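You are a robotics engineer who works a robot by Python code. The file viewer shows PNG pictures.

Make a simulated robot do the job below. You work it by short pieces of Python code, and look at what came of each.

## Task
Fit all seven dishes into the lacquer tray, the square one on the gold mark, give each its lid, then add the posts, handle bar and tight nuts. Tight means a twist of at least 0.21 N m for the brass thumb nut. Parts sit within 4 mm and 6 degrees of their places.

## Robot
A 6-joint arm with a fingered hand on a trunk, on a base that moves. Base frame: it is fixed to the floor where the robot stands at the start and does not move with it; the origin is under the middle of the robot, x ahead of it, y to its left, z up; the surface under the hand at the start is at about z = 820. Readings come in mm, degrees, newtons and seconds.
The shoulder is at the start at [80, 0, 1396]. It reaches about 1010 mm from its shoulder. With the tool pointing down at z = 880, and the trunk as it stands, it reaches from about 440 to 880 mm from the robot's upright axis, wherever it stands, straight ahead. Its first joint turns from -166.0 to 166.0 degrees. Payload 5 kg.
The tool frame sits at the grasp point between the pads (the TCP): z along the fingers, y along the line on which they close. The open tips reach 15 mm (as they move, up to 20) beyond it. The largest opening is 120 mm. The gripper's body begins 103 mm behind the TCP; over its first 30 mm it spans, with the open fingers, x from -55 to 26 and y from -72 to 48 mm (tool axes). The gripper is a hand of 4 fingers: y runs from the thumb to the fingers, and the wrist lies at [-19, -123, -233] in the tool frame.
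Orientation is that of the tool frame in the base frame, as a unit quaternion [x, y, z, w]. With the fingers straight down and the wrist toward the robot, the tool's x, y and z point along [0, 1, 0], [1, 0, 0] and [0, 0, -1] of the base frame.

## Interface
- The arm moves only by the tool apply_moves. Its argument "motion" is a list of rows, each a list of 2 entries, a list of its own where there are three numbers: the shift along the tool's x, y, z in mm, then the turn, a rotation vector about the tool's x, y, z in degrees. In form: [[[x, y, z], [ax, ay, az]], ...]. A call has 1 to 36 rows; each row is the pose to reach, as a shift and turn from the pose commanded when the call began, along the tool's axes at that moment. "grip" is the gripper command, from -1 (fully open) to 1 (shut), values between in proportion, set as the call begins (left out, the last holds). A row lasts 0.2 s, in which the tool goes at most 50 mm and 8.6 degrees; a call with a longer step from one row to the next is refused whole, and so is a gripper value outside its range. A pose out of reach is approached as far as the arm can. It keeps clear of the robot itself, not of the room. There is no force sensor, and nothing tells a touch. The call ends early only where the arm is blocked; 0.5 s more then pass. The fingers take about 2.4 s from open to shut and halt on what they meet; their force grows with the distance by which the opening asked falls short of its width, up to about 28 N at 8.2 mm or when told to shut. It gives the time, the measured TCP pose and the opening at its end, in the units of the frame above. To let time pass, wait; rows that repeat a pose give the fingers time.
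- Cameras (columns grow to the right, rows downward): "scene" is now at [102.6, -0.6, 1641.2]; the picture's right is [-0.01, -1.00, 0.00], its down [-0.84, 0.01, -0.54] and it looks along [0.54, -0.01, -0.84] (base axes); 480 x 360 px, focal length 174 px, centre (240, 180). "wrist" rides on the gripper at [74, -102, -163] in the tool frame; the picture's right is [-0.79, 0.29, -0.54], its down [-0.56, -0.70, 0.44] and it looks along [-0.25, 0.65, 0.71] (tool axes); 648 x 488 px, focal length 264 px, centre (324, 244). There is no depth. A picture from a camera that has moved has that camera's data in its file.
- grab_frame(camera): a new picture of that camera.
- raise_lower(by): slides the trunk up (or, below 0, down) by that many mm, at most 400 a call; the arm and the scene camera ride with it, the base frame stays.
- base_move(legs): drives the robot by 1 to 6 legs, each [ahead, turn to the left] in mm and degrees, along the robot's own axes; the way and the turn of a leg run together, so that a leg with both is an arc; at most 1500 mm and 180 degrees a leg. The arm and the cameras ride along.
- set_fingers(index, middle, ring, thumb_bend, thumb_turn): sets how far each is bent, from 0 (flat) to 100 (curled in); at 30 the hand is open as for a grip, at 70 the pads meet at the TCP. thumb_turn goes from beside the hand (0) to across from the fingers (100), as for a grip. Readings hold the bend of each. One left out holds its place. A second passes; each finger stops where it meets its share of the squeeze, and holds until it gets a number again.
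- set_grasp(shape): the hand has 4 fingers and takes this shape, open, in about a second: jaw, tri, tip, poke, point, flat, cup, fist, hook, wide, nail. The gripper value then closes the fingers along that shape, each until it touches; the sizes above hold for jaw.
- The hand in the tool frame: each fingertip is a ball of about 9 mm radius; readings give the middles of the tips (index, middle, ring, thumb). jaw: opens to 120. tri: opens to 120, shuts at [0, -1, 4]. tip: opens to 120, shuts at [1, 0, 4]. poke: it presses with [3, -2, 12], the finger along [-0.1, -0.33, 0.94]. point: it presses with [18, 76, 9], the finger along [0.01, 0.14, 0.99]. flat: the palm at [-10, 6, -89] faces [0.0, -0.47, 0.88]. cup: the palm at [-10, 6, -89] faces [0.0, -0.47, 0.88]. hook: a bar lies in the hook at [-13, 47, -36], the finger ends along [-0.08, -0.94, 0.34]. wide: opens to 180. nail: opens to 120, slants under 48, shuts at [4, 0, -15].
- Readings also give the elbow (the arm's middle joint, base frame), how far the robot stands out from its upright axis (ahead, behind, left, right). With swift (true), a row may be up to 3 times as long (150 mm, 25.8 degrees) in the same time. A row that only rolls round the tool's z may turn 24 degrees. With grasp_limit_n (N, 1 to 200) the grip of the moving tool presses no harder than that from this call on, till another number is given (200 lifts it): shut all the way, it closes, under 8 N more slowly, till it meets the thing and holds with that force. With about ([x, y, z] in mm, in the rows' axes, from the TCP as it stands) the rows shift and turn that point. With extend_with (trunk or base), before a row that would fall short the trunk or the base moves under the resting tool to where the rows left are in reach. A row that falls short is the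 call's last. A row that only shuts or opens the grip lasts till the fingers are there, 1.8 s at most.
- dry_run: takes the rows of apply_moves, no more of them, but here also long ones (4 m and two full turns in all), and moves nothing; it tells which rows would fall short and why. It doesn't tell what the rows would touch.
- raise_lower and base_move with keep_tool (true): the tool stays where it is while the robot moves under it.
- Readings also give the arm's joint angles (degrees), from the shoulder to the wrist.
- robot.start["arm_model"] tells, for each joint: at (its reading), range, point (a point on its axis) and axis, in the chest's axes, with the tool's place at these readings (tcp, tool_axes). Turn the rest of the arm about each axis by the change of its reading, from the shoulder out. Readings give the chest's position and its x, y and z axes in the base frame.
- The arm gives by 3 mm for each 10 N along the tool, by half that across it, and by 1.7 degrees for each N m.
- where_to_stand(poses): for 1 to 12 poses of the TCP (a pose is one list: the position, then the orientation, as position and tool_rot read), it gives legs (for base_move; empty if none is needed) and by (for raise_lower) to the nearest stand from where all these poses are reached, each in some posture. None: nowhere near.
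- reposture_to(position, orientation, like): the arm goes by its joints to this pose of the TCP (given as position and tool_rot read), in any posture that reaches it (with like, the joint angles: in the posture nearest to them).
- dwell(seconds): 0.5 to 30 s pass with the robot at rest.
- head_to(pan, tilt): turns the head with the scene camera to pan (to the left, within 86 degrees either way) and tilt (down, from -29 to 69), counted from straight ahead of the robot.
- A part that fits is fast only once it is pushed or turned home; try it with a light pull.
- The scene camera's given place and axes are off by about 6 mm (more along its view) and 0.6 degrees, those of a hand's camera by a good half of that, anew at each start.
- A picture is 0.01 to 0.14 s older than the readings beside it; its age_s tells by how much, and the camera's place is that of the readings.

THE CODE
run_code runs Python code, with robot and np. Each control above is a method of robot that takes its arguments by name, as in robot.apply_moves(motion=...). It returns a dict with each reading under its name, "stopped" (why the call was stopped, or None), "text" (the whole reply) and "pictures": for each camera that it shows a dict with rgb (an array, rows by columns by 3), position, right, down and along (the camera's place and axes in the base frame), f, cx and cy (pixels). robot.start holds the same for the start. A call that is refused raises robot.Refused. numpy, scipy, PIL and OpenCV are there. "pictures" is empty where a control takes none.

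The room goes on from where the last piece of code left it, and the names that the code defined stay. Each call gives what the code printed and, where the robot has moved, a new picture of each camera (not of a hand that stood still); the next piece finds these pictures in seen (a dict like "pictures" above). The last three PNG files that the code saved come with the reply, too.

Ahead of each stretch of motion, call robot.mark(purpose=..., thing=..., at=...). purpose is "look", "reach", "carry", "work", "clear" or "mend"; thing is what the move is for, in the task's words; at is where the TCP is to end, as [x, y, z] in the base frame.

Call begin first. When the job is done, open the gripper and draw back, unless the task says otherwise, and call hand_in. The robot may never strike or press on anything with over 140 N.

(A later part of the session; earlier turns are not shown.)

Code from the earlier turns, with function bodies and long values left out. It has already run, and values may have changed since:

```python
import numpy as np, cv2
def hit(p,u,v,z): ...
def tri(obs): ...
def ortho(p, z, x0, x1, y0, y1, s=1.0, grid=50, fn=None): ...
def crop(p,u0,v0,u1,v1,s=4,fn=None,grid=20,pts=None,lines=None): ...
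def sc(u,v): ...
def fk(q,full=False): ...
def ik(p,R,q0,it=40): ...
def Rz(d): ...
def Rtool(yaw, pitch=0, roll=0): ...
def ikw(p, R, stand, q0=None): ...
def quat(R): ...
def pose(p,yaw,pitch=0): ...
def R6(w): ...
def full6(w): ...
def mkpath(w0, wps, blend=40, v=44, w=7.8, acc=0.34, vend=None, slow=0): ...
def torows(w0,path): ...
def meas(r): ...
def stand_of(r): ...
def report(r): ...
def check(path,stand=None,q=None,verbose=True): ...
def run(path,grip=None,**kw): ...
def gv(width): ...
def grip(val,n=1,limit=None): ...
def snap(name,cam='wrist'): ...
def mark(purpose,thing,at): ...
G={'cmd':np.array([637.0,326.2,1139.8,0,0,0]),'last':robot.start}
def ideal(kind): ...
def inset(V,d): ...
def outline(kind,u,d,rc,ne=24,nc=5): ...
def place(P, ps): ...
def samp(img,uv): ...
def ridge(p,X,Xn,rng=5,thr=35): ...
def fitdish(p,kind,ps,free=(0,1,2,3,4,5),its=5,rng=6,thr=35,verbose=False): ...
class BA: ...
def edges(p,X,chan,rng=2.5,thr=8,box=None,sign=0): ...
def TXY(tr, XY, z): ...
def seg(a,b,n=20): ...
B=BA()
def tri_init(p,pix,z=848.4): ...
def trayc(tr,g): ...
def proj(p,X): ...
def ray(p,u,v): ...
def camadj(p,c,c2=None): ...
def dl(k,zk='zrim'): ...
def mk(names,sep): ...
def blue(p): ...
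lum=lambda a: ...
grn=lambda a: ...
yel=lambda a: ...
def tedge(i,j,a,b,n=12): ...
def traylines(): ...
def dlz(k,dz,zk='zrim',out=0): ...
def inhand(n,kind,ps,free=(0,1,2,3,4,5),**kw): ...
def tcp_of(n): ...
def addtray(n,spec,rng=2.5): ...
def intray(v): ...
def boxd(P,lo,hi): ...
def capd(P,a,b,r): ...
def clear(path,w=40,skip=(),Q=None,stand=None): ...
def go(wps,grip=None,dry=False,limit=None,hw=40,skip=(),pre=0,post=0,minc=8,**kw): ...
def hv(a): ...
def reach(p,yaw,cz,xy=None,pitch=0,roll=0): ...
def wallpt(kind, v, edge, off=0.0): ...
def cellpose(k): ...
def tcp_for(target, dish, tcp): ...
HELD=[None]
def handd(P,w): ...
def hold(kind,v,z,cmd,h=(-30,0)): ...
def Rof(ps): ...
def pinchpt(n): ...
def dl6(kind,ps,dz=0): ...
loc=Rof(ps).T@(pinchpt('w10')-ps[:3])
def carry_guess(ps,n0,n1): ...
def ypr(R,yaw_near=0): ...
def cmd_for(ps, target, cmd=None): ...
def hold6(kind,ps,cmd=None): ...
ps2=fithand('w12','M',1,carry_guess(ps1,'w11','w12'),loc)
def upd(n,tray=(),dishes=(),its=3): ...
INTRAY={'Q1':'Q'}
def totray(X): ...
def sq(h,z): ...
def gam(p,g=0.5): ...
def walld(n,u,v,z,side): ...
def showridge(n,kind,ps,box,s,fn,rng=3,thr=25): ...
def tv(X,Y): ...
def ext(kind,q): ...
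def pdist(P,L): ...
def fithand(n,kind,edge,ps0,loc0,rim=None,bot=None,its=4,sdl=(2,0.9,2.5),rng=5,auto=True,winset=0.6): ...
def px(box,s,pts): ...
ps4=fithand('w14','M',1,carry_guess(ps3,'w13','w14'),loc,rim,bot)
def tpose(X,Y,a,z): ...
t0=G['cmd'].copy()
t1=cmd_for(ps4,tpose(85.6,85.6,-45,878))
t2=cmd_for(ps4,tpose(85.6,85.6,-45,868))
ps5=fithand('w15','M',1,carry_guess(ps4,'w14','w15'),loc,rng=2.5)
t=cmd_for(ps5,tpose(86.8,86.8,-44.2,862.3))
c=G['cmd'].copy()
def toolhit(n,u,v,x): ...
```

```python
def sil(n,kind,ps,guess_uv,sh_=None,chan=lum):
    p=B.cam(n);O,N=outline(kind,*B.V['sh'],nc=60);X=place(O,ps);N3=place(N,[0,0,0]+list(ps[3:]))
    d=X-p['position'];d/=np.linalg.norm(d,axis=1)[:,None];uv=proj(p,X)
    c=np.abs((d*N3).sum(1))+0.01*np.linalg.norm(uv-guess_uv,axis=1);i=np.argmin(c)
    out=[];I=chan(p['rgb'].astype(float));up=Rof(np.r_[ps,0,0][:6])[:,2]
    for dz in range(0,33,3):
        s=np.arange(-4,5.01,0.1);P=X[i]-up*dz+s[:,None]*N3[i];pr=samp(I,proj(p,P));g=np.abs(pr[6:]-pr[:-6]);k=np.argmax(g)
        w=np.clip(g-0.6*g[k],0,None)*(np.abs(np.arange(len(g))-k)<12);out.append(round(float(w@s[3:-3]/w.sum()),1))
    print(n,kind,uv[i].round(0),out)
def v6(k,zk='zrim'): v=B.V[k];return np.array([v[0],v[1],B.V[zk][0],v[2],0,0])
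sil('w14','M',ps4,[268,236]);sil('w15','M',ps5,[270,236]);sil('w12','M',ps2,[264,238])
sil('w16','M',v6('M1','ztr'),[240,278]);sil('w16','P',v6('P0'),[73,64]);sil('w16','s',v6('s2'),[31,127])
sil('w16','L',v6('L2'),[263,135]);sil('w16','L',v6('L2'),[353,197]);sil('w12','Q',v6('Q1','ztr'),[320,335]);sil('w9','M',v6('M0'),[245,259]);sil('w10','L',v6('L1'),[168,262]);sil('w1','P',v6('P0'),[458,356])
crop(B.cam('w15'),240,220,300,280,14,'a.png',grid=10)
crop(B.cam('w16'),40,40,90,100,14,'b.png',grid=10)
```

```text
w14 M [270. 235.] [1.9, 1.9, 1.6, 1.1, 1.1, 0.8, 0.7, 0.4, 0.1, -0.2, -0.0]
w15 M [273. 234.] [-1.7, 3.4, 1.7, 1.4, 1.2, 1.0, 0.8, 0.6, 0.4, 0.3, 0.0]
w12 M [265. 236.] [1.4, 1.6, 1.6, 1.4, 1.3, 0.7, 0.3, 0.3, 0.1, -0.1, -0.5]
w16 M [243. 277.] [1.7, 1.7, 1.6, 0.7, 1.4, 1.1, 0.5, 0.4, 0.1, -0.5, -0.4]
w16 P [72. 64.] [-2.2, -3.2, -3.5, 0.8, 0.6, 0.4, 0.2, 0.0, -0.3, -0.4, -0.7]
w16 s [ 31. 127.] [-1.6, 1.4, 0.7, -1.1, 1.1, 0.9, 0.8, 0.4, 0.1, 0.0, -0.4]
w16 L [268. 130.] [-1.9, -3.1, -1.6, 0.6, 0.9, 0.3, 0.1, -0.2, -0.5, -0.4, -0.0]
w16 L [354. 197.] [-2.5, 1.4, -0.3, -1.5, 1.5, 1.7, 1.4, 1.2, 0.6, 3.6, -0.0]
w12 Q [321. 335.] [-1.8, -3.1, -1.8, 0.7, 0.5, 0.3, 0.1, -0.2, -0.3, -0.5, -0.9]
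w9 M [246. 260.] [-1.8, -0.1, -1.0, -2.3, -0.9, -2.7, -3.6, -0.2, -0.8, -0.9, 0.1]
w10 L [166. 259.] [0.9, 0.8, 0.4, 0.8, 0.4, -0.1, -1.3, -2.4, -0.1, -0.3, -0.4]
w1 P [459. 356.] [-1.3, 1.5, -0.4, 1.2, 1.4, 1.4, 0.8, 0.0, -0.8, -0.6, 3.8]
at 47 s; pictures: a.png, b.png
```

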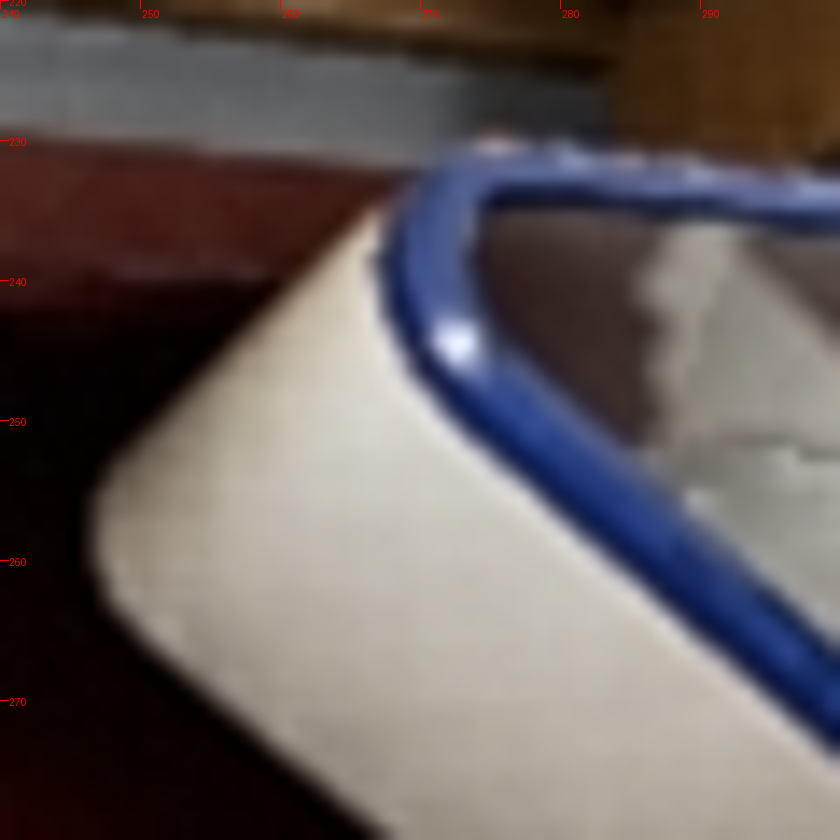

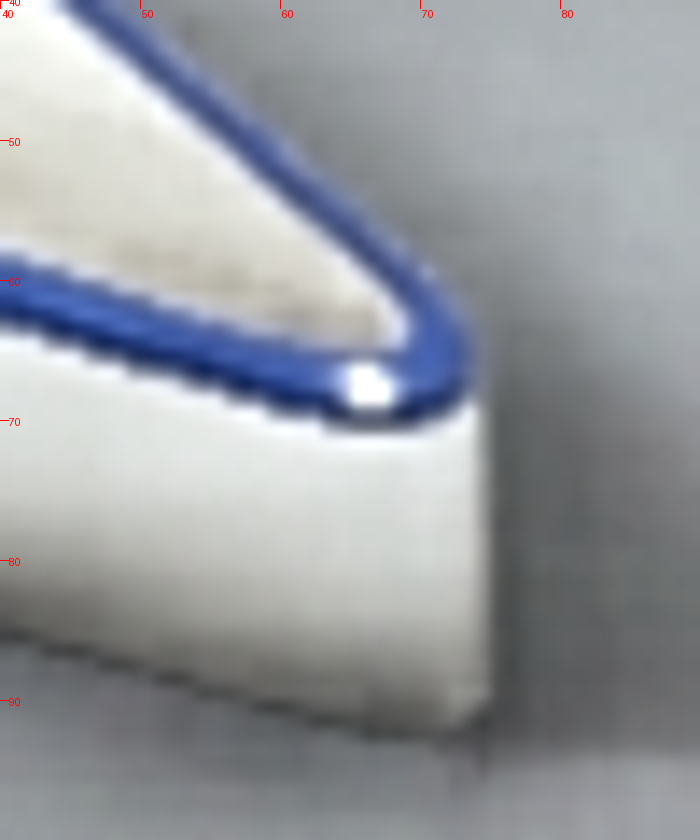

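```python
def wallpt(kind,v,edge,off=0.0,inw=0.0):
    u,d,_=B.V['sh'];V,N=inset(ideal(kind)*u,d+0.7+inw);n=N[edge];p=n*(V[edge]@n);t=np.array([n[1],-n[0]])
    w=place([p+off*t],[v[0],v[1],0,v[2]])[0]
    return w[:2],(v[2]+np.degrees(np.arctan2(n[1],n[0]))+180)%360-180
def trunk(by,keep=False):
    z0=G['last']['chest position'][2]
    r=robot.raise_lower(by=by,keep_tool=True) if keep else robot.raise_lower(by=by)
    G['last']=r
    if not keep: G['cmd'][2]+=r['chest position'][2]-z0
    report(r);return r
wp,a=wallpt('s',B.V['s1'],0,1,1.5);print(wp,a)
for cz in(1440,1460,1480): print(cz,reach([*wp,843],a-180,cz),reach([*wp,885],a-180,cz),reach([*wp,930],a-180,cz))
mark('reach','small triangle dish',[*wp,843])
r=trunk(70)
r=go([[700,60,985,-55],[*(wp+[20,-10]),935,a-180],[*wp,880,a-180]],grip=gv(18),blend=[120,40],hw=22)
print(r['fingertips'])
p=snap('w17')
upd('w17',[],['s1','L1'])
crop(B.cam('w17'),0,0,648,488,2,'a.png',grid=50,lines=[dl('s1')])
```

```text
[604.5679097  226.55573585] 84.45054832390394
1440 (0.0, [-34.0, 40.0, 0.0, 43.0, -29.0, -107.0, 127.0]) (0.0, [-34.0, 39.0, 0.0, 53.0, -30.0, -114.0, 123.0]) (33.4, [-34.0, 39.0, 0.0, 61.0, -33.0, -115.0, 118.0])
1460 (0.0, [-34.0, 42.0, 0.0, 37.0, -28.0, -102.0, 130.0]) (0.0, [-34.0, 39.0, 0.0, 49.0, -30.0, -111.0, 125.0]) (16.7, [-34.0, 38.0, 0.0, 58.0, -32.0, -115.0, 120.0])
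1480 (0.0, [-34.0, 45.0, 0.0, 27.0, -28.0, -97.0, 133.0]) (0.0, [-34.0, 40.0, 0.0, 44.0, -29.0, -107.0, 127.0]) (0.0, [-34.0, 39.0, 0.0, 54.0, -31.0, -115.0, 122.0])
t 48.2 pos [ 704.2 -126.8 1004.7] err [-0.4  1.7 -0.9] roterr [-0.28 -0.2   0.2 ] w 22.8 q [11.4, 23.1, 0.0, 95.7, -5.8, -82.1, 8.2] chest [1.0, -0.2, 1465.7] stopped None
rows 14 ik err 0.0 qmin [ -34.   22.    0.   47.  -39. -115.   11.] qmax [ 10.  40.   0.  96.  -8. -83. 126.] maxstep 11.6
clear {'rodL': (64, 'palm', 4)}
t 51.6 pos [603.9 229.4 879.8] err [-0.7  2.8 -0.2] roterr [ 0.11 -0.01  0.05] w 16.4 q [-34.3, 39.4, 0.0, 46.4, -29.2, -109.0, 125.9] chest [0.8, -0.1, 1465.7] stopped None
[[11.9, 18.1, 4.9], [-11.5, 16.7, 3.9], [-32.5, -8.2, -65.5], [-0.1, -19.1, 3.7]]
{'w17:s1': (45, 0.19), 'w17:L1': (45, 0.46)}
noise [ 0.15 -0.31 -0.04  0.03 -0.01 -0.05] tcp [604.1 228.6 879.5] cal [-2.31  0.68 -0.27 -0.17  0.02 -0.5 ] z [848.4] [862.9] tray [ 617.8 -113.1   21.7]
at 52 s; pictures: scene, wrist, a.png
```

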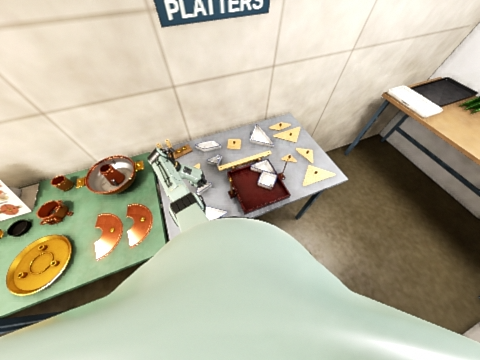

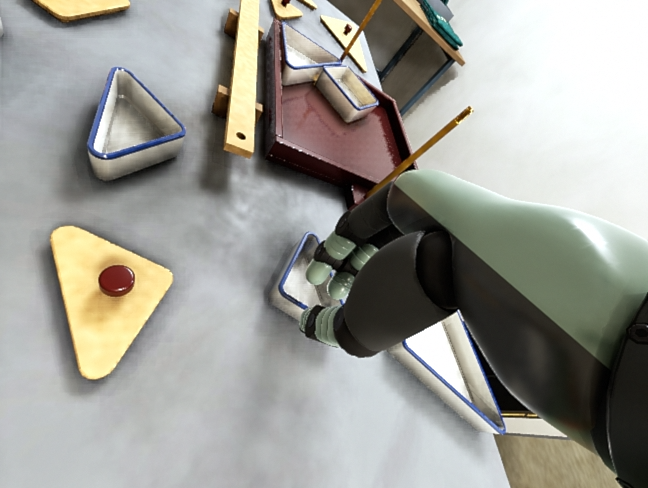

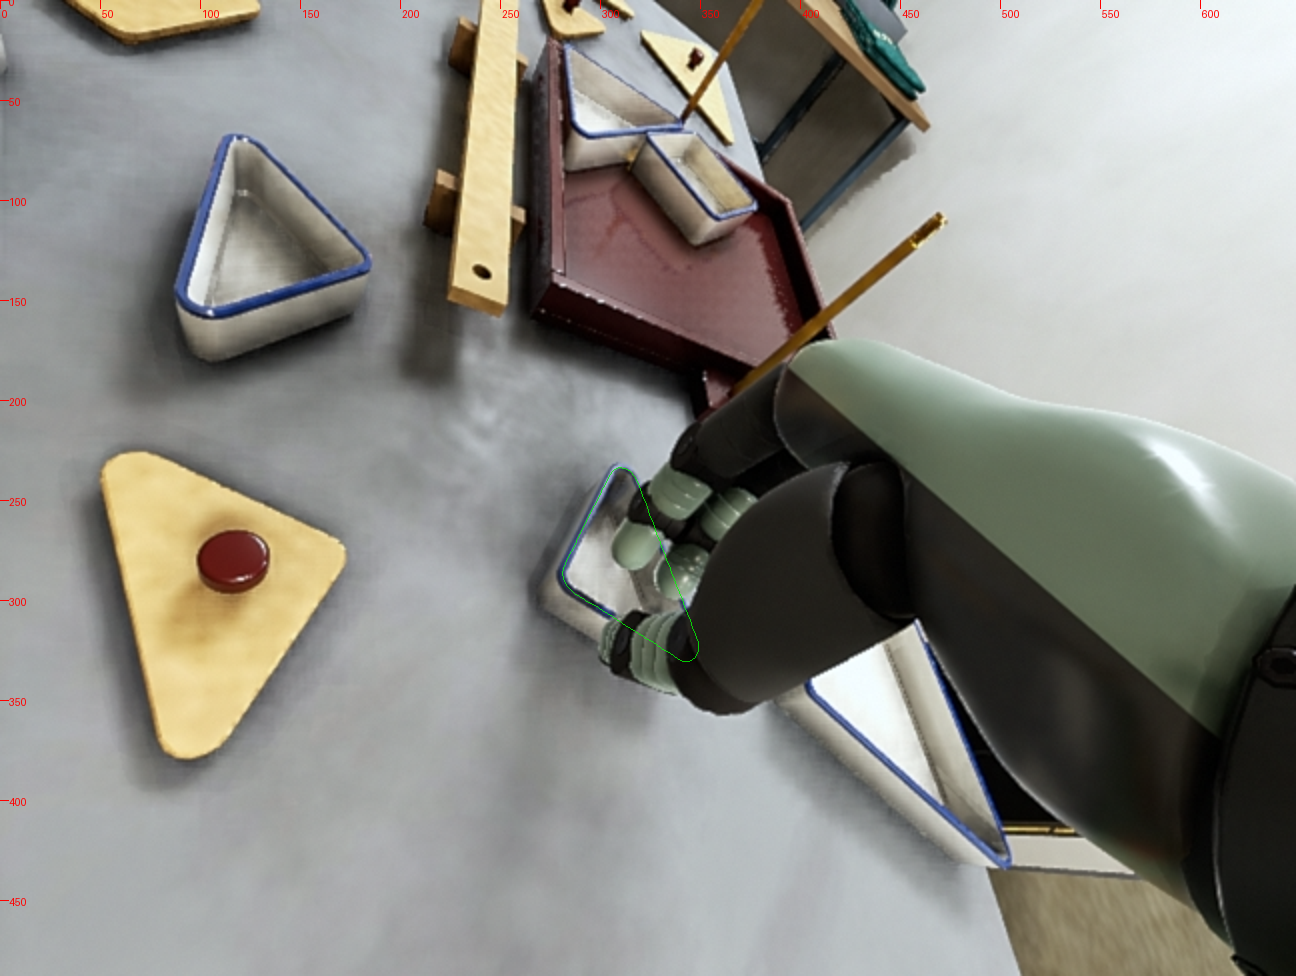

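```python
upd('w17',[],['s1','L1','s2','M1','Q3'])
c=B.cam('w17');print(c['position'])
for u,v in[(497,433),(570,439),(505,417),(540,418),(503,410),(535,410),(478,350),(490,385)]:
    d=ray(c,u,v);az=np.degrees(np.arctan2(d[1],d[0]));o=c['position'];s=-o[0]/d[0];print((u,v),round(az,1),'at x=0:',(o+s*d).round(0),'x=150',(o+(150-o[0])/d[0]*d).round(0))
crop(c,440,300,600,460,6,'a.png',grid=10)
crop(c,200,0,490,220,4.5,'b.png',lines=[dl('M1','ztr'),dl('Q3','ztr'),sq(B.V['tg'][0],B.V['tg'][1])])
print(wallpt('s',B.V['s1'],0,1,1.5));B.show('sh','s2','L1')
```

```text
{'w17:s1': (44, 0.21), 'w17:L1': (45, 0.47), 'w17:s2': (87, 0.24), 'w17:M1': (40, 0.31), 'w17:Q3': (51, 0.48)}
noise [ 0.06 -0.29 -0.21  0.05  0.11  0.04] tcp [603.9 228.6 879.8] cal [-2.36  1.   -0.09 -0.14  0.11 -0.42] z [849.] [862.6] tray [ 617.8 -113.3   21.6]
M1 [ 83.   85.  -43.6] want [ 86.8  86.8 -45. ]
Q3 [ 62.6  -1.  -45.8] want [ 65.1   0.  -45. ]
[ 688.91704984  324.4042608  1040.65917952]
(497, 433) -169.3 at x=0: [  0. 194. 657.] x=150 [150. 222. 740.]
(570, 439) -169.4 at x=0: [  0. 195. 787.] x=150 [150. 223. 843.]
(505, 417) -166.9 at x=0: [  0. 164. 680.] x=150 [150. 199. 759.]
(540, 418) -166.9 at x=0: [  0. 164. 748.] x=150 [150. 199. 811.]
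(503, 410) -165.8 at x=0: [  0. 150. 678.] x=150 [150. 188. 757.]
(535, 410) -165.8 at x=0: [  0. 150. 742.] x=150 [150. 188. 807.]
(478, 350) -155.6 at x=0: [  0.  12. 642.] x=150 [150.  80. 729.]
(490, 385) -161.8 at x=0: [  0.  98. 659.] x=150 [150. 147. 742.]
(array([604.17741377, 226.76898665]), np.float64(84.19267791217351))
sh [65.24, 2.13, 8.0] +- [0.4, 0.22, 0.14]
s2 [798.06, 145.16, -154.3] +- [0.61, 0.62, 0.33]
L1 [415.98, 173.89, 30.24] +- [0.56, 0.54, 0.18]
at 52 s; pictures: a.png, b.png
```

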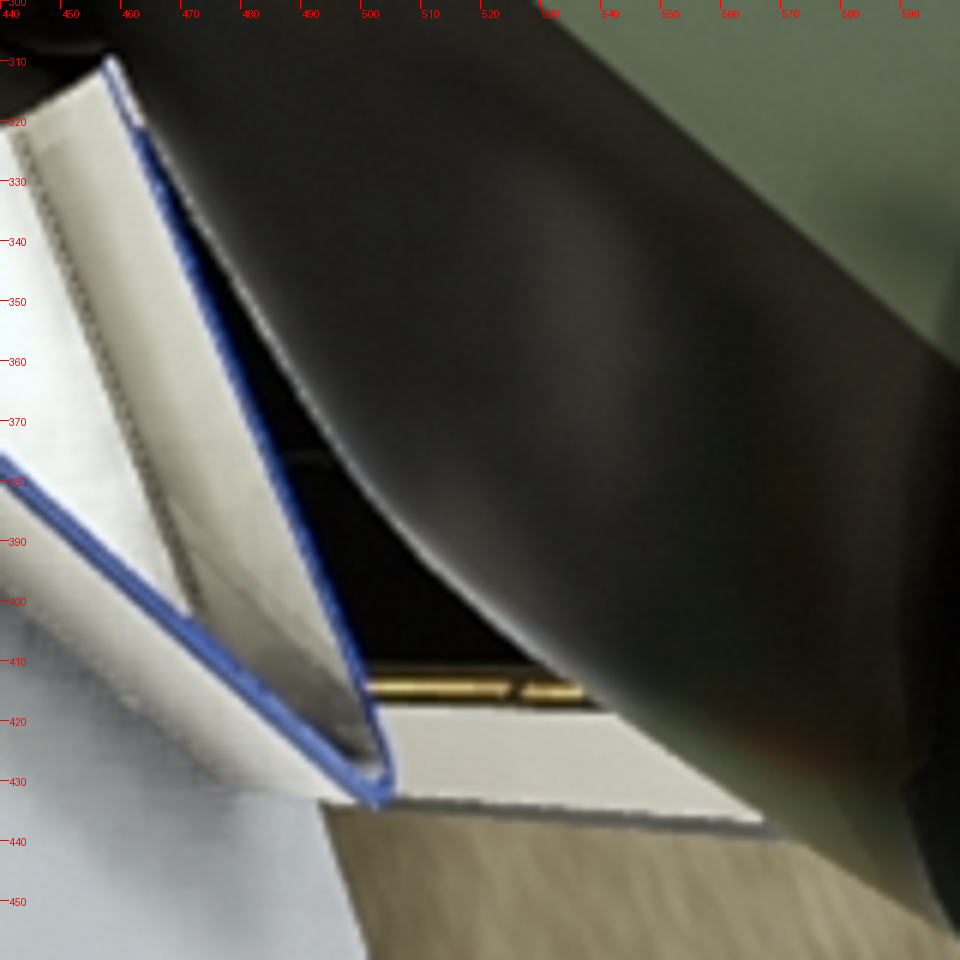

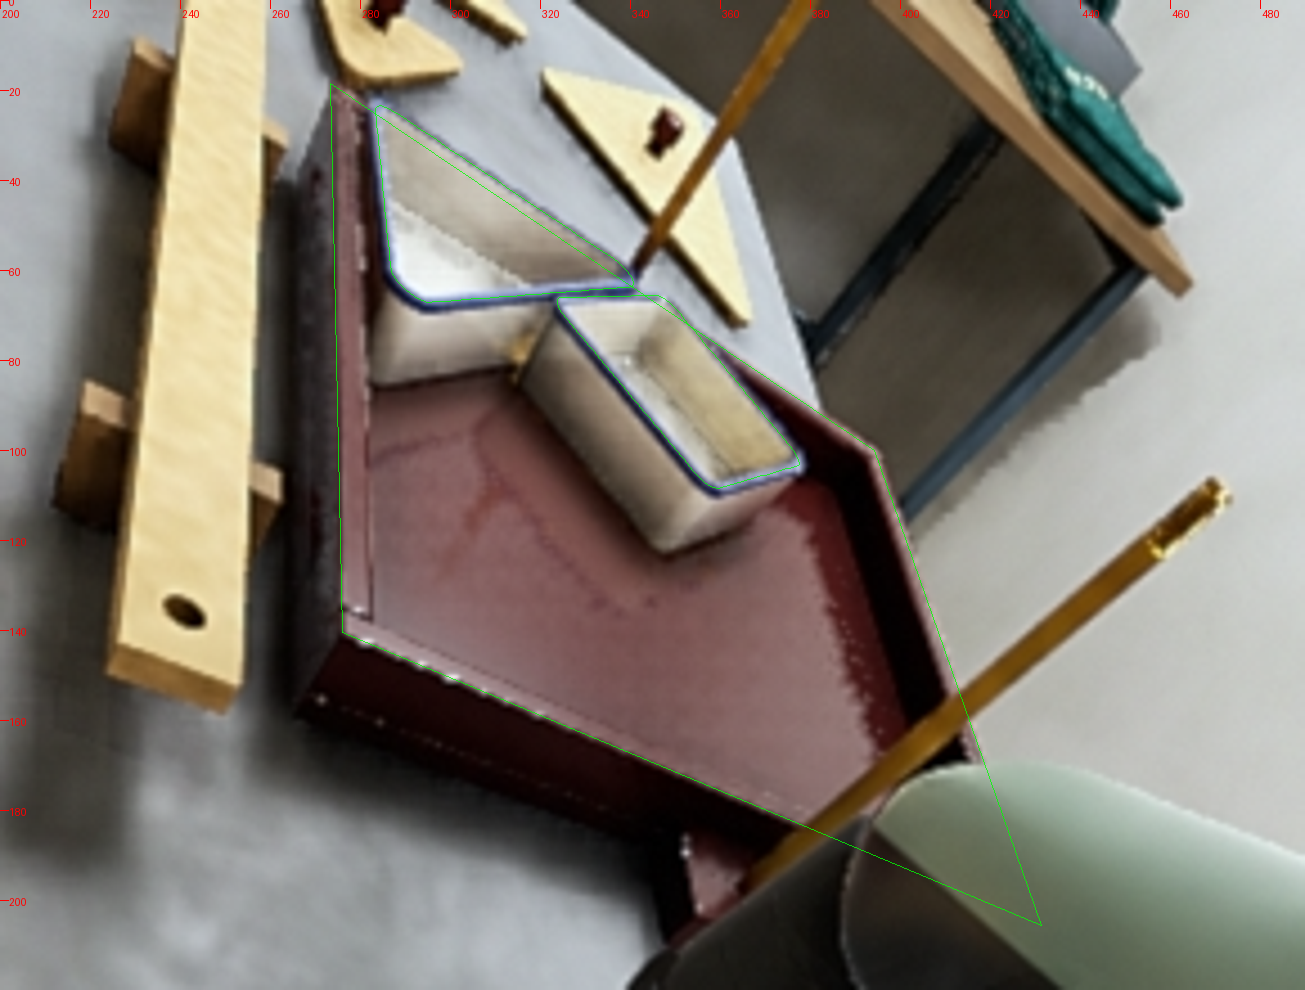

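```python
def ab(X): return (Rz(-21.6)@np.r_[X[:2],0])[:2].round(0)
cs=B.cam('s0')
print('FL corner',ab(hit(B.cam('w9'),179,86,819.5)),'FR corner',ab(hit(cs,354,172,819.5)),'FR foot',ab(hit(cs,299,216,0)),'BR corner',ab(hit(cs,292,105,819.5)),'BL',ab(hit(B.cam('w0'),177,176,819.5)))
wp,a=wallpt('s',B.V['s1'],0,1,1.5)
err=0.5*(np.array(G['last']['position'])+tcp_of('w17')[0])-G['cmd'][:3];print(err)
r=go([[wp[0]-err[0],wp[1]-err[1]*0.8,843.5,a-180]],vend=12,slow=20,hw=20)
r=grip(1);print(r['fingertips'])
p=snap('w18');upd('w18',[],['s2','L1'],2)
ps=v6('s1');loc=Rof(ps).T@(pinchpt('w18')-ps[:3]);print(loc)
ps=fithand('w18','s',0,ps,loc);loc=Rof(ps).T@(pinchpt('w18')-ps[:3])
crop(B.cam('w18'),240,190,420,380,6,'a.png',lines=[dl6('s',ps),dl6('s',ps,-29)])
```

```text
FL corner [370. 204.] FR corner [ 373. -868.] FR foot [ 437. -818.] BR corner [1048. -866.] BL [1038.  208.]
[-0.66782327  2.46751204 -0.20536335]
rows 4 ik err 0.0 qmin [ -34.   40.    0.   35.  -29. -108.  127.] qmax [ -34.   42.    0.   45.  -28. -102.  130.] maxstep 3.5
clear {}
t 52.9 pos [605.5 225.9 842.6] err [ 0.7  1.1 -0.9] roterr [-0.11  0.01 -0.04] w 16.2 q [-34.1, 42.1, 0.0, 35.1, -28.1, -101.7, 130.3] chest [-1.0, -0.7, 1465.7] stopped None
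t 54.2 pos [604.  225.1 843.3] err [-0.8  0.3 -0.2] roterr [0.01 0.11 0.08] w 0.0 q [-34.0, 41.8, 0.0, 35.5, -28.2, -101.6, 130.1] chest [-0.6, -0.9, 1465.6] stopped None
[[11.0, 9.8, 5.9], [-10.5, 8.9, 4.2], [-32.2, -7.4, -66.9], [-0.2, -9.3, 4.3]]
{'w18:s2': (86, 0.27), 'w18:L1': (35, 0.22)}
noise [ 0.54 -0.79 -0.79  0.04  0.12 -0.02] tcp [603.2 225.1 843.7] cal [-2.45  0.9  -0.21 -0.13  0.11 -0.44] z [848.8] [862.5] tray [ 617.8 -113.3   21.7]
[17.51240219 17.21219981 -9.7616481 ]
dish [596.3, 197.8, 847.9, 39.5, -0.4, -4.5] sd [0.7, 0.8, 2.1, 0.6, 0.7, 5.3] n 41 rms 0.28 pinch along/out/z [ 3.3 -0.3  0.6] tilt(fwd-down,roll) [0.1 4.5] tray [-297.    94.9   17.8]
at 54 s; pictures: scene, wrist, a.png
```

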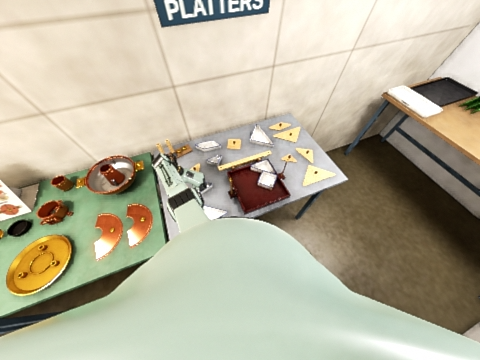

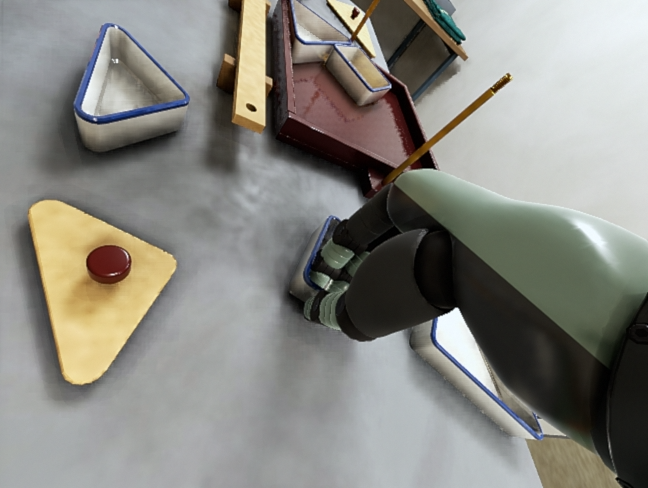

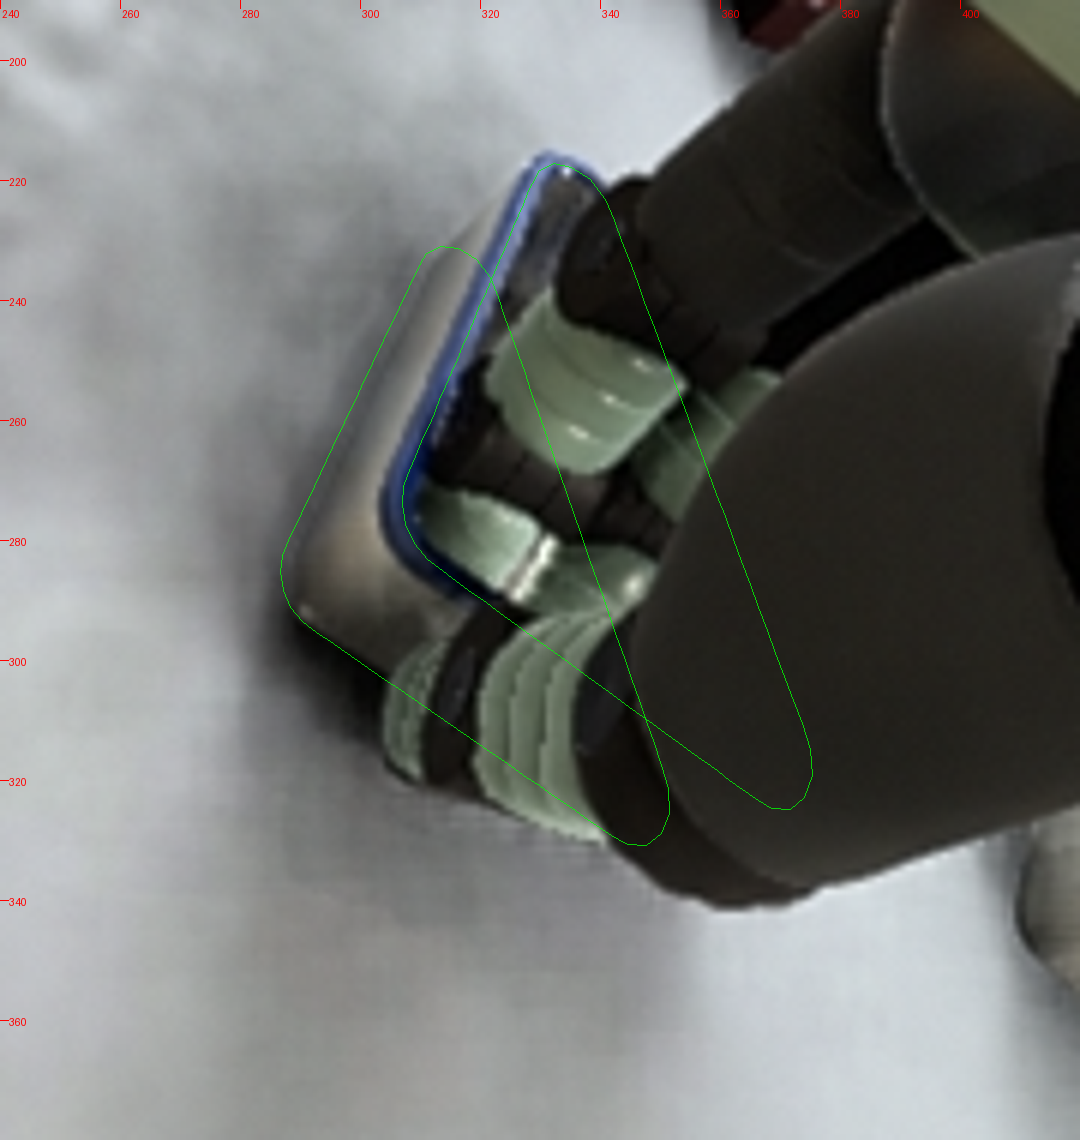

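```python
ps=v6('s1');ps=fitdish(B.cam('w18'),'s',ps,free=(0,1,3),verbose=True) if not globals().update(sh=B.V['sh']) else None
loc=Rof(ps).T@(pinchpt('w18')-ps[:3]);print(loc)
hold6('s',ps)
tgt=tpose(108.5-4.2,-65.1-7.1,90,903);t=cmd_for(ps,tgt);t[4]=8;print(t)
c=G['cmd'].copy()
mark('carry','small triangle dish',[t[0]+6,t[1],857])
r=go([[c[0]+3,c[1]-3,905,c[3]+2],[690,60,935,-55],[t[0]+20,t[1]+30,930,t[3],6],t],blend=[35,120,30],hw=5)
print(r['fingertips'])
p=snap('w19');upd('w19',[(1,2,.8,.97),(2,3,.03,.3)],['M1','Q3'],2)
crop(B.cam('w19'),0,0,648,488,2,'a.png',grid=50,lines=[sq(B.V['tg'][0],B.V['tg'][1])])
crop(B.cam('w19'),260,195,380,345,8,'b.png',grid=10)
```

```text
s [595.7 197.3 848.8  39.7   0.    0. ] n 33 rms 0.28 sd [0.09 0.18 0.27]
[23.44402832 16.53567741 -9.7616481 ]
[ 565.97426025 -219.66301629  897.66596837  -23.85014997    8.
    0.        ]
rows 16 ik err 0.0 qmin [ -34.    0.    0.   39.  -38. -112.   -4.] qmax [ 27.  41.   0. 108.   3. -60. 129.] maxstep 12.0
clear {'rodL': (23, 'palm', 7), 'rodR': (39, 'held', 15)}
t 57.8 pos [ 564.7 -219.5  896.7] err [-1.3  0.2 -1. ] roterr [-0.07 -0.02  0.21] w 0.0 q [27.5, 0.2, 0.0, 104.9, 3.0, -60.3, -4.3] chest [1.4, -0.3, 1466.7] stopped None
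[[9.8, 8.9, 5.3], [-12.0, 7.9, 5.4], [-33.3, -5.2, -79.6], [0.1, -6.9, 3.1]]
{'w19:e12_0.8': (3, 0.71), 'w19:e23_0.03': (8, 0.47), 'w19:M1': (76, 0.32), 'w19:Q3': (112, 0.52)}
noise [-0.5  -0.93  0.51 -0.08 -0.21 -0.01] tcp [ 564.8 -218.3  897. ] cal [-2.57  0.84  0.04 -0.21  0.09 -0.43] z [848.3] [861.9] tray [ 617.5 -113.3   21.6]
M1 [ 82.9  85.2 -43.6] want [ 86.8  86.8 -45. ]
Q3 [ 63.   -1.2 -45.7] want [ 65.1   0.  -45. ]
at 58 s; pictures: scene, wrist, a.png, b.png
```

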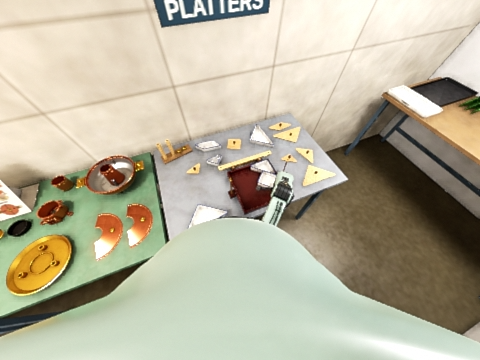

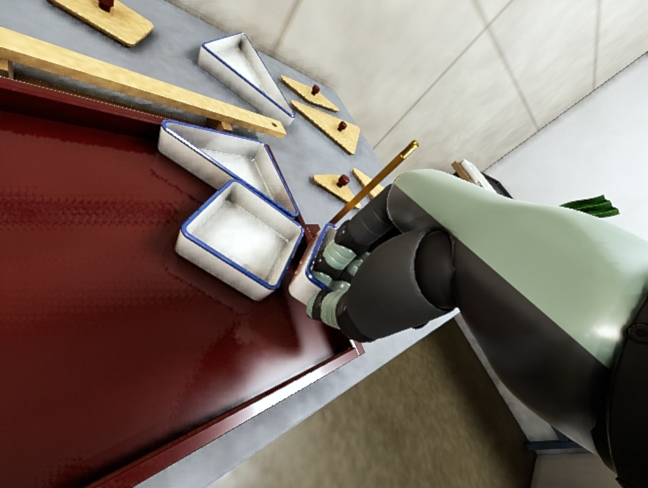

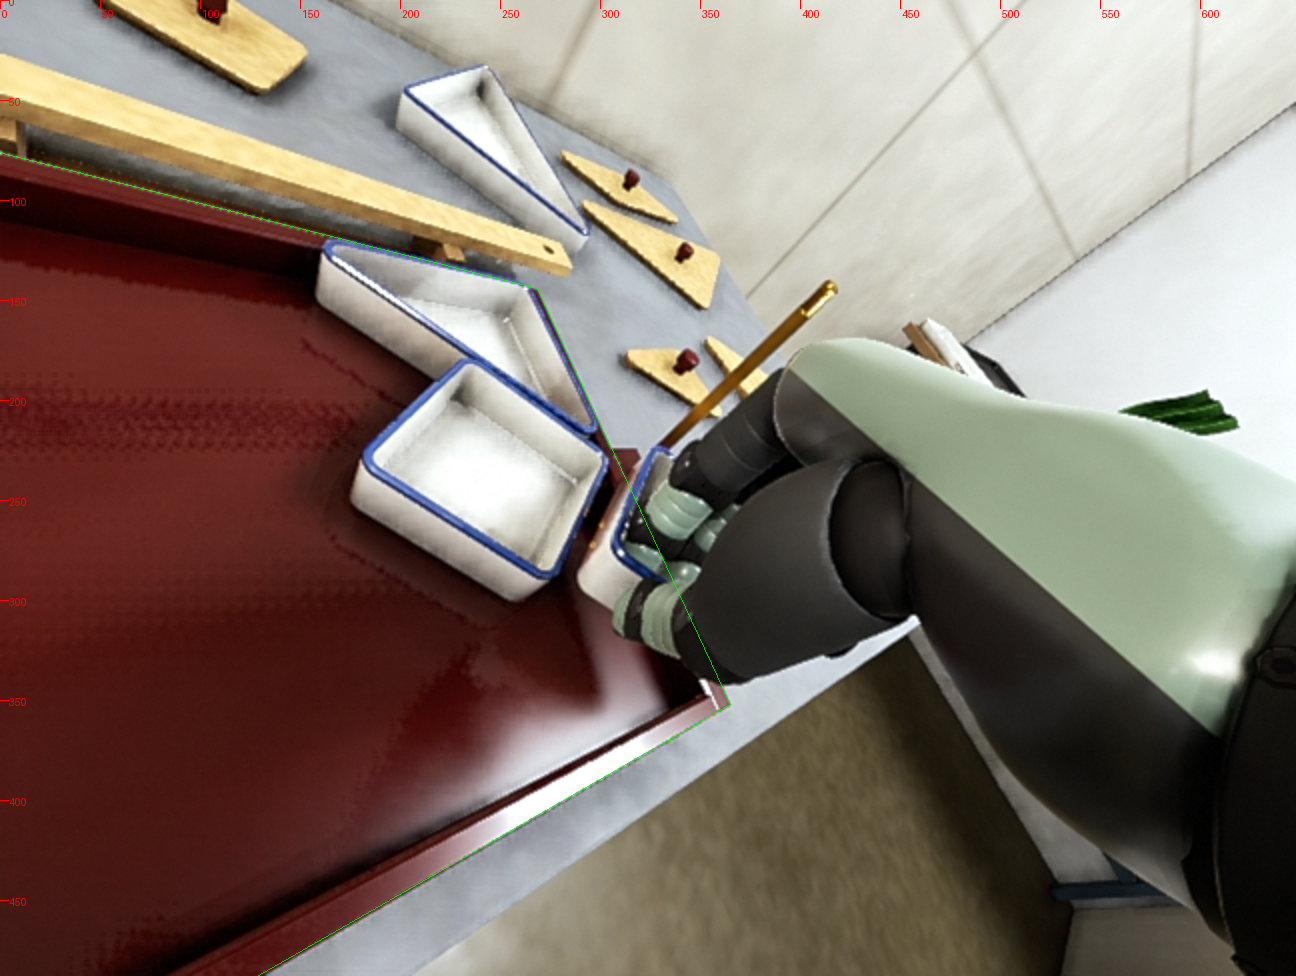

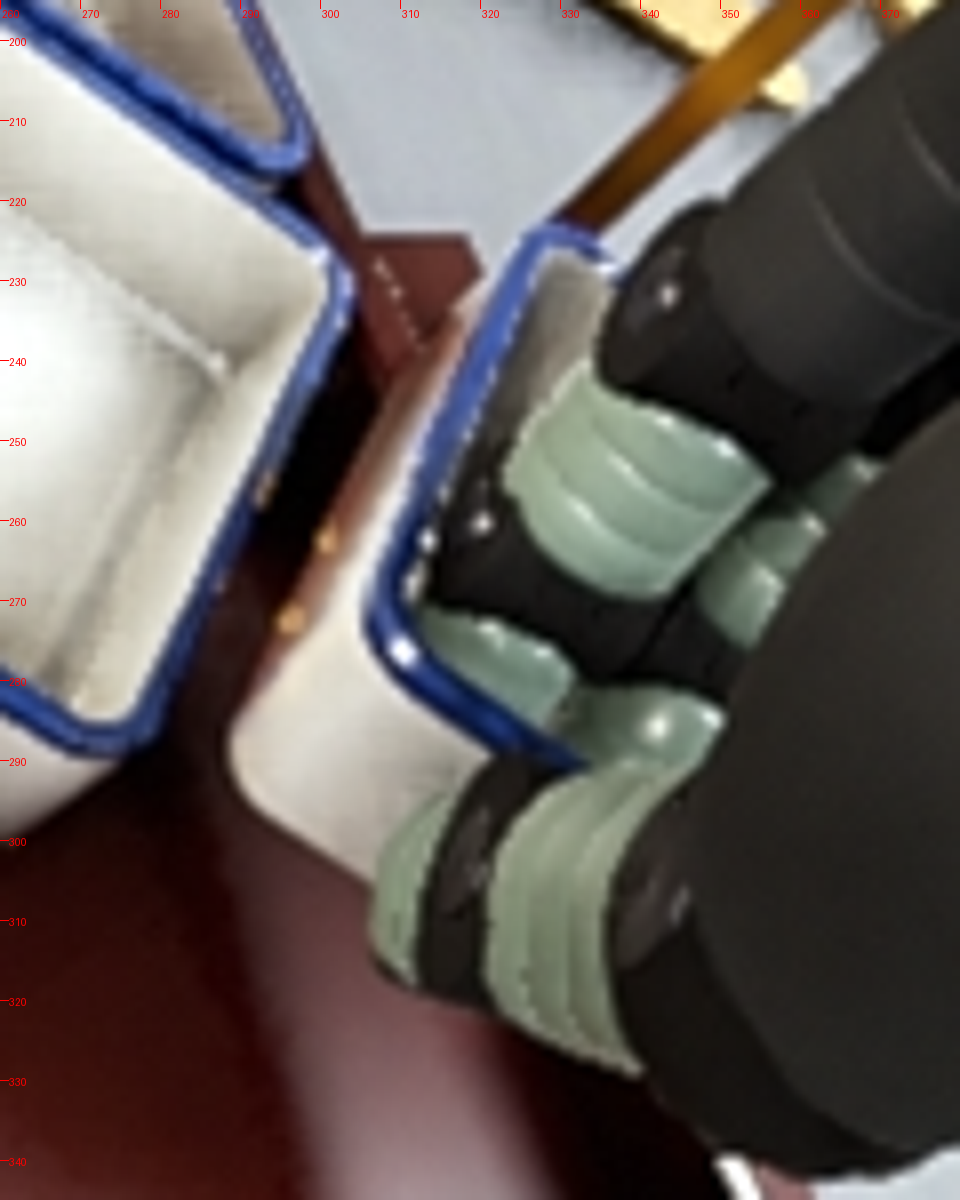

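```python
bx=(260,195)
rim=px(bx,8,[(590,246),(550,235),(520,272),(460,400),(400,545),(383,612),(410,665),(480,715),(560,762)])
bot=px(bx,8,[(229,745),(250,802),(310,843),(365,880),(255,668),(320,525),(385,395)])
psA=fithand('w19','s',0,carry_guess(ps,'w18','w19'),loc,rim,bot,winset=0.7)
ext('s',psA)
crop(B.cam('w19'),260,195,380,345,8,'b.png',lines=[dl6('s',psA),dl6('s',psA,-29),dl('Q3','ztr')])
```

```text
dish [589.5, -235.2, 902.4, 108.4, 0.6, 1.8] sd [0.6, 0.5, 0.8, 0.4, 0.8, 0.5] n 45 rms 0.55 pinch along/out/z [-1.2  0.  -0.7] tilt(fwd-down,roll) [ 1.9 -0.2] tray [103.  -71.1  86.8]
bottom minX [ 65.3 -69.7 874.2] maxX [124.2 -34.  872. ] minY [ 110.6 -121.1  874.5] maxY [116.  -23.8 871.9] z 871.8 874.6
at 58 s; pictures: b.png
```

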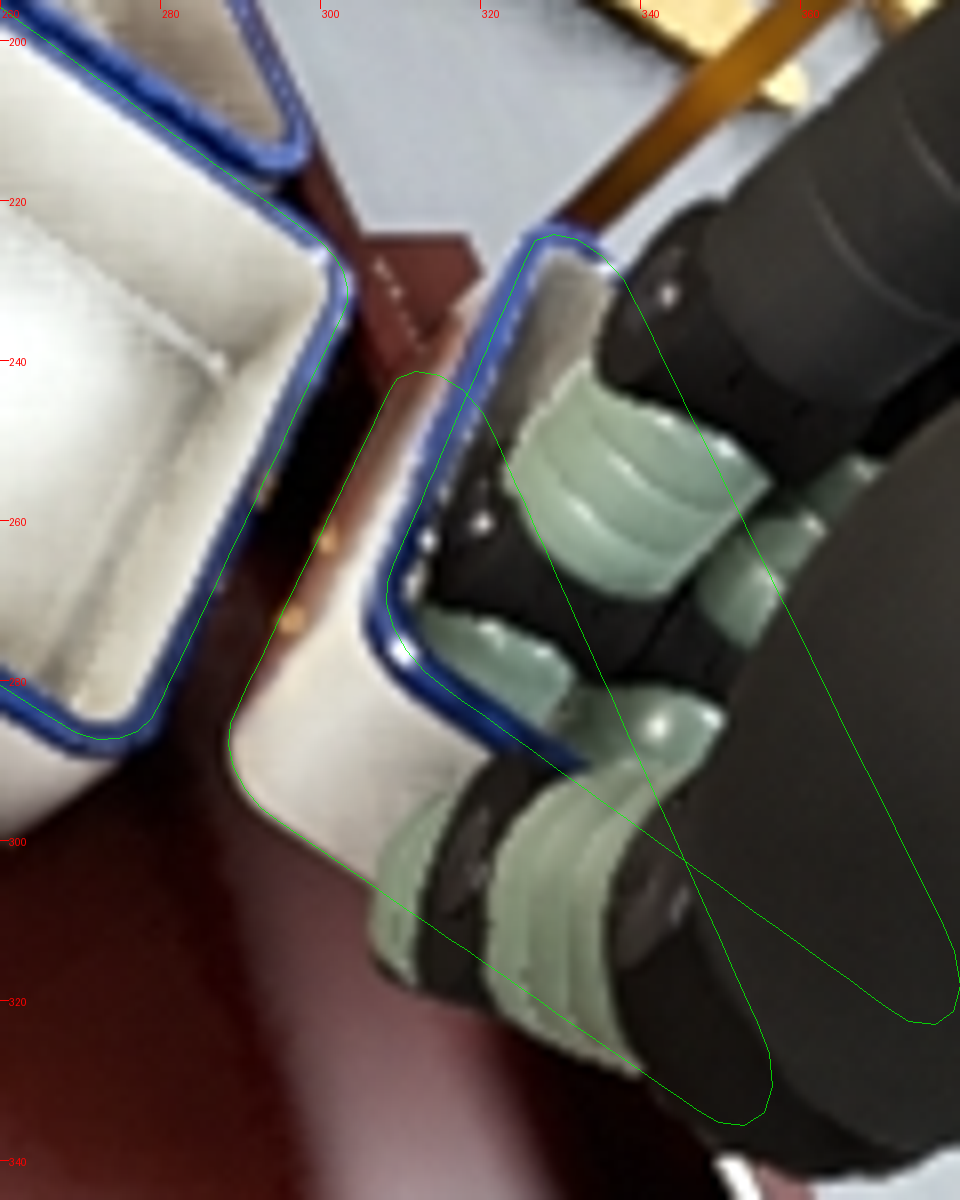

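```python
hold6('s',psA)
t1=cmd_for(psA,tpose(104.5,-71,90,896));t2=cmd_for(psA,tpose(104.5,-71,90,865.5));t3=cmd_for(psA,tpose(108.7,-65.3,90,862.5));print(t3)
r=go([t1,t2,t3],hw=5,blend=4,vend=8,slow=45,w=20)
p=snap('w20');upd('w20',[(2,3,.1,.4)],['M1','L2'],2)
psB=fithand('w20','s',0,carry_guess(psA,'w19','w20'),loc,rng=2.5,winset=0.7)
crop(B.cam('w20'),160,100,420,380,4,'b.png',lines=[dl6('s',psB),dl6('s',psB,-29),dl('Q3','ztr')])
```

```text
[ 5.72752214e+02 -2.24214526e+02  8.56846388e+02 -2.06636470e+01
  9.91335310e+00  1.87072462e-01]
rows 6 ik err 0.0 qmin [ 29.  -1.   0.  97.   7. -57. -11.] qmax [ 29.   0.   0. 104.   8. -51.  -9.] maxstep 1.6
clear {'rodR': (35, 'held', 5)}
t 59.4 pos [ 569.9 -223.4  856.4] err [-2.9  0.8 -0.4] roterr [ 0.12 -0.14 -0.11] w 0.0 q [29.2, -0.1, 0.0, 97.4, 8.4, -51.0, -10.9] chest [1.8, -0.2, 1466.7] stopped None
{'w20:e23_0.1': (9, 0.52), 'w20:M1': (78, 0.26), 'w20:L2': (35, 0.51)}
noise [-0.27 -0.17  0.16  0.01 -0.04 -0.03] tcp [ 571.  -222.1  856.8] cal [-2.64  0.84  0.08 -0.22  0.09 -0.43] z [848.1] [861.8] tray [ 617.5 -113.3   21.6]
M1 [ 83.   85.2 -43.6] want [ 86.8  86.8 -45. ]
dish [596.8, -237.5, 864.6, 114.1, -3.8, 1.9] sd [0.7, 0.6, 1.3, 0.8, 2.8, 1.0] n 33 rms 0.62 pinch along/out/z [ 0.7  0.1 -1.8] tilt(fwd-down,roll) [ 0.4 -4.2] tray [107.8 -65.   92.5]
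at 59 s; pictures: scene, wrist, b.png
```

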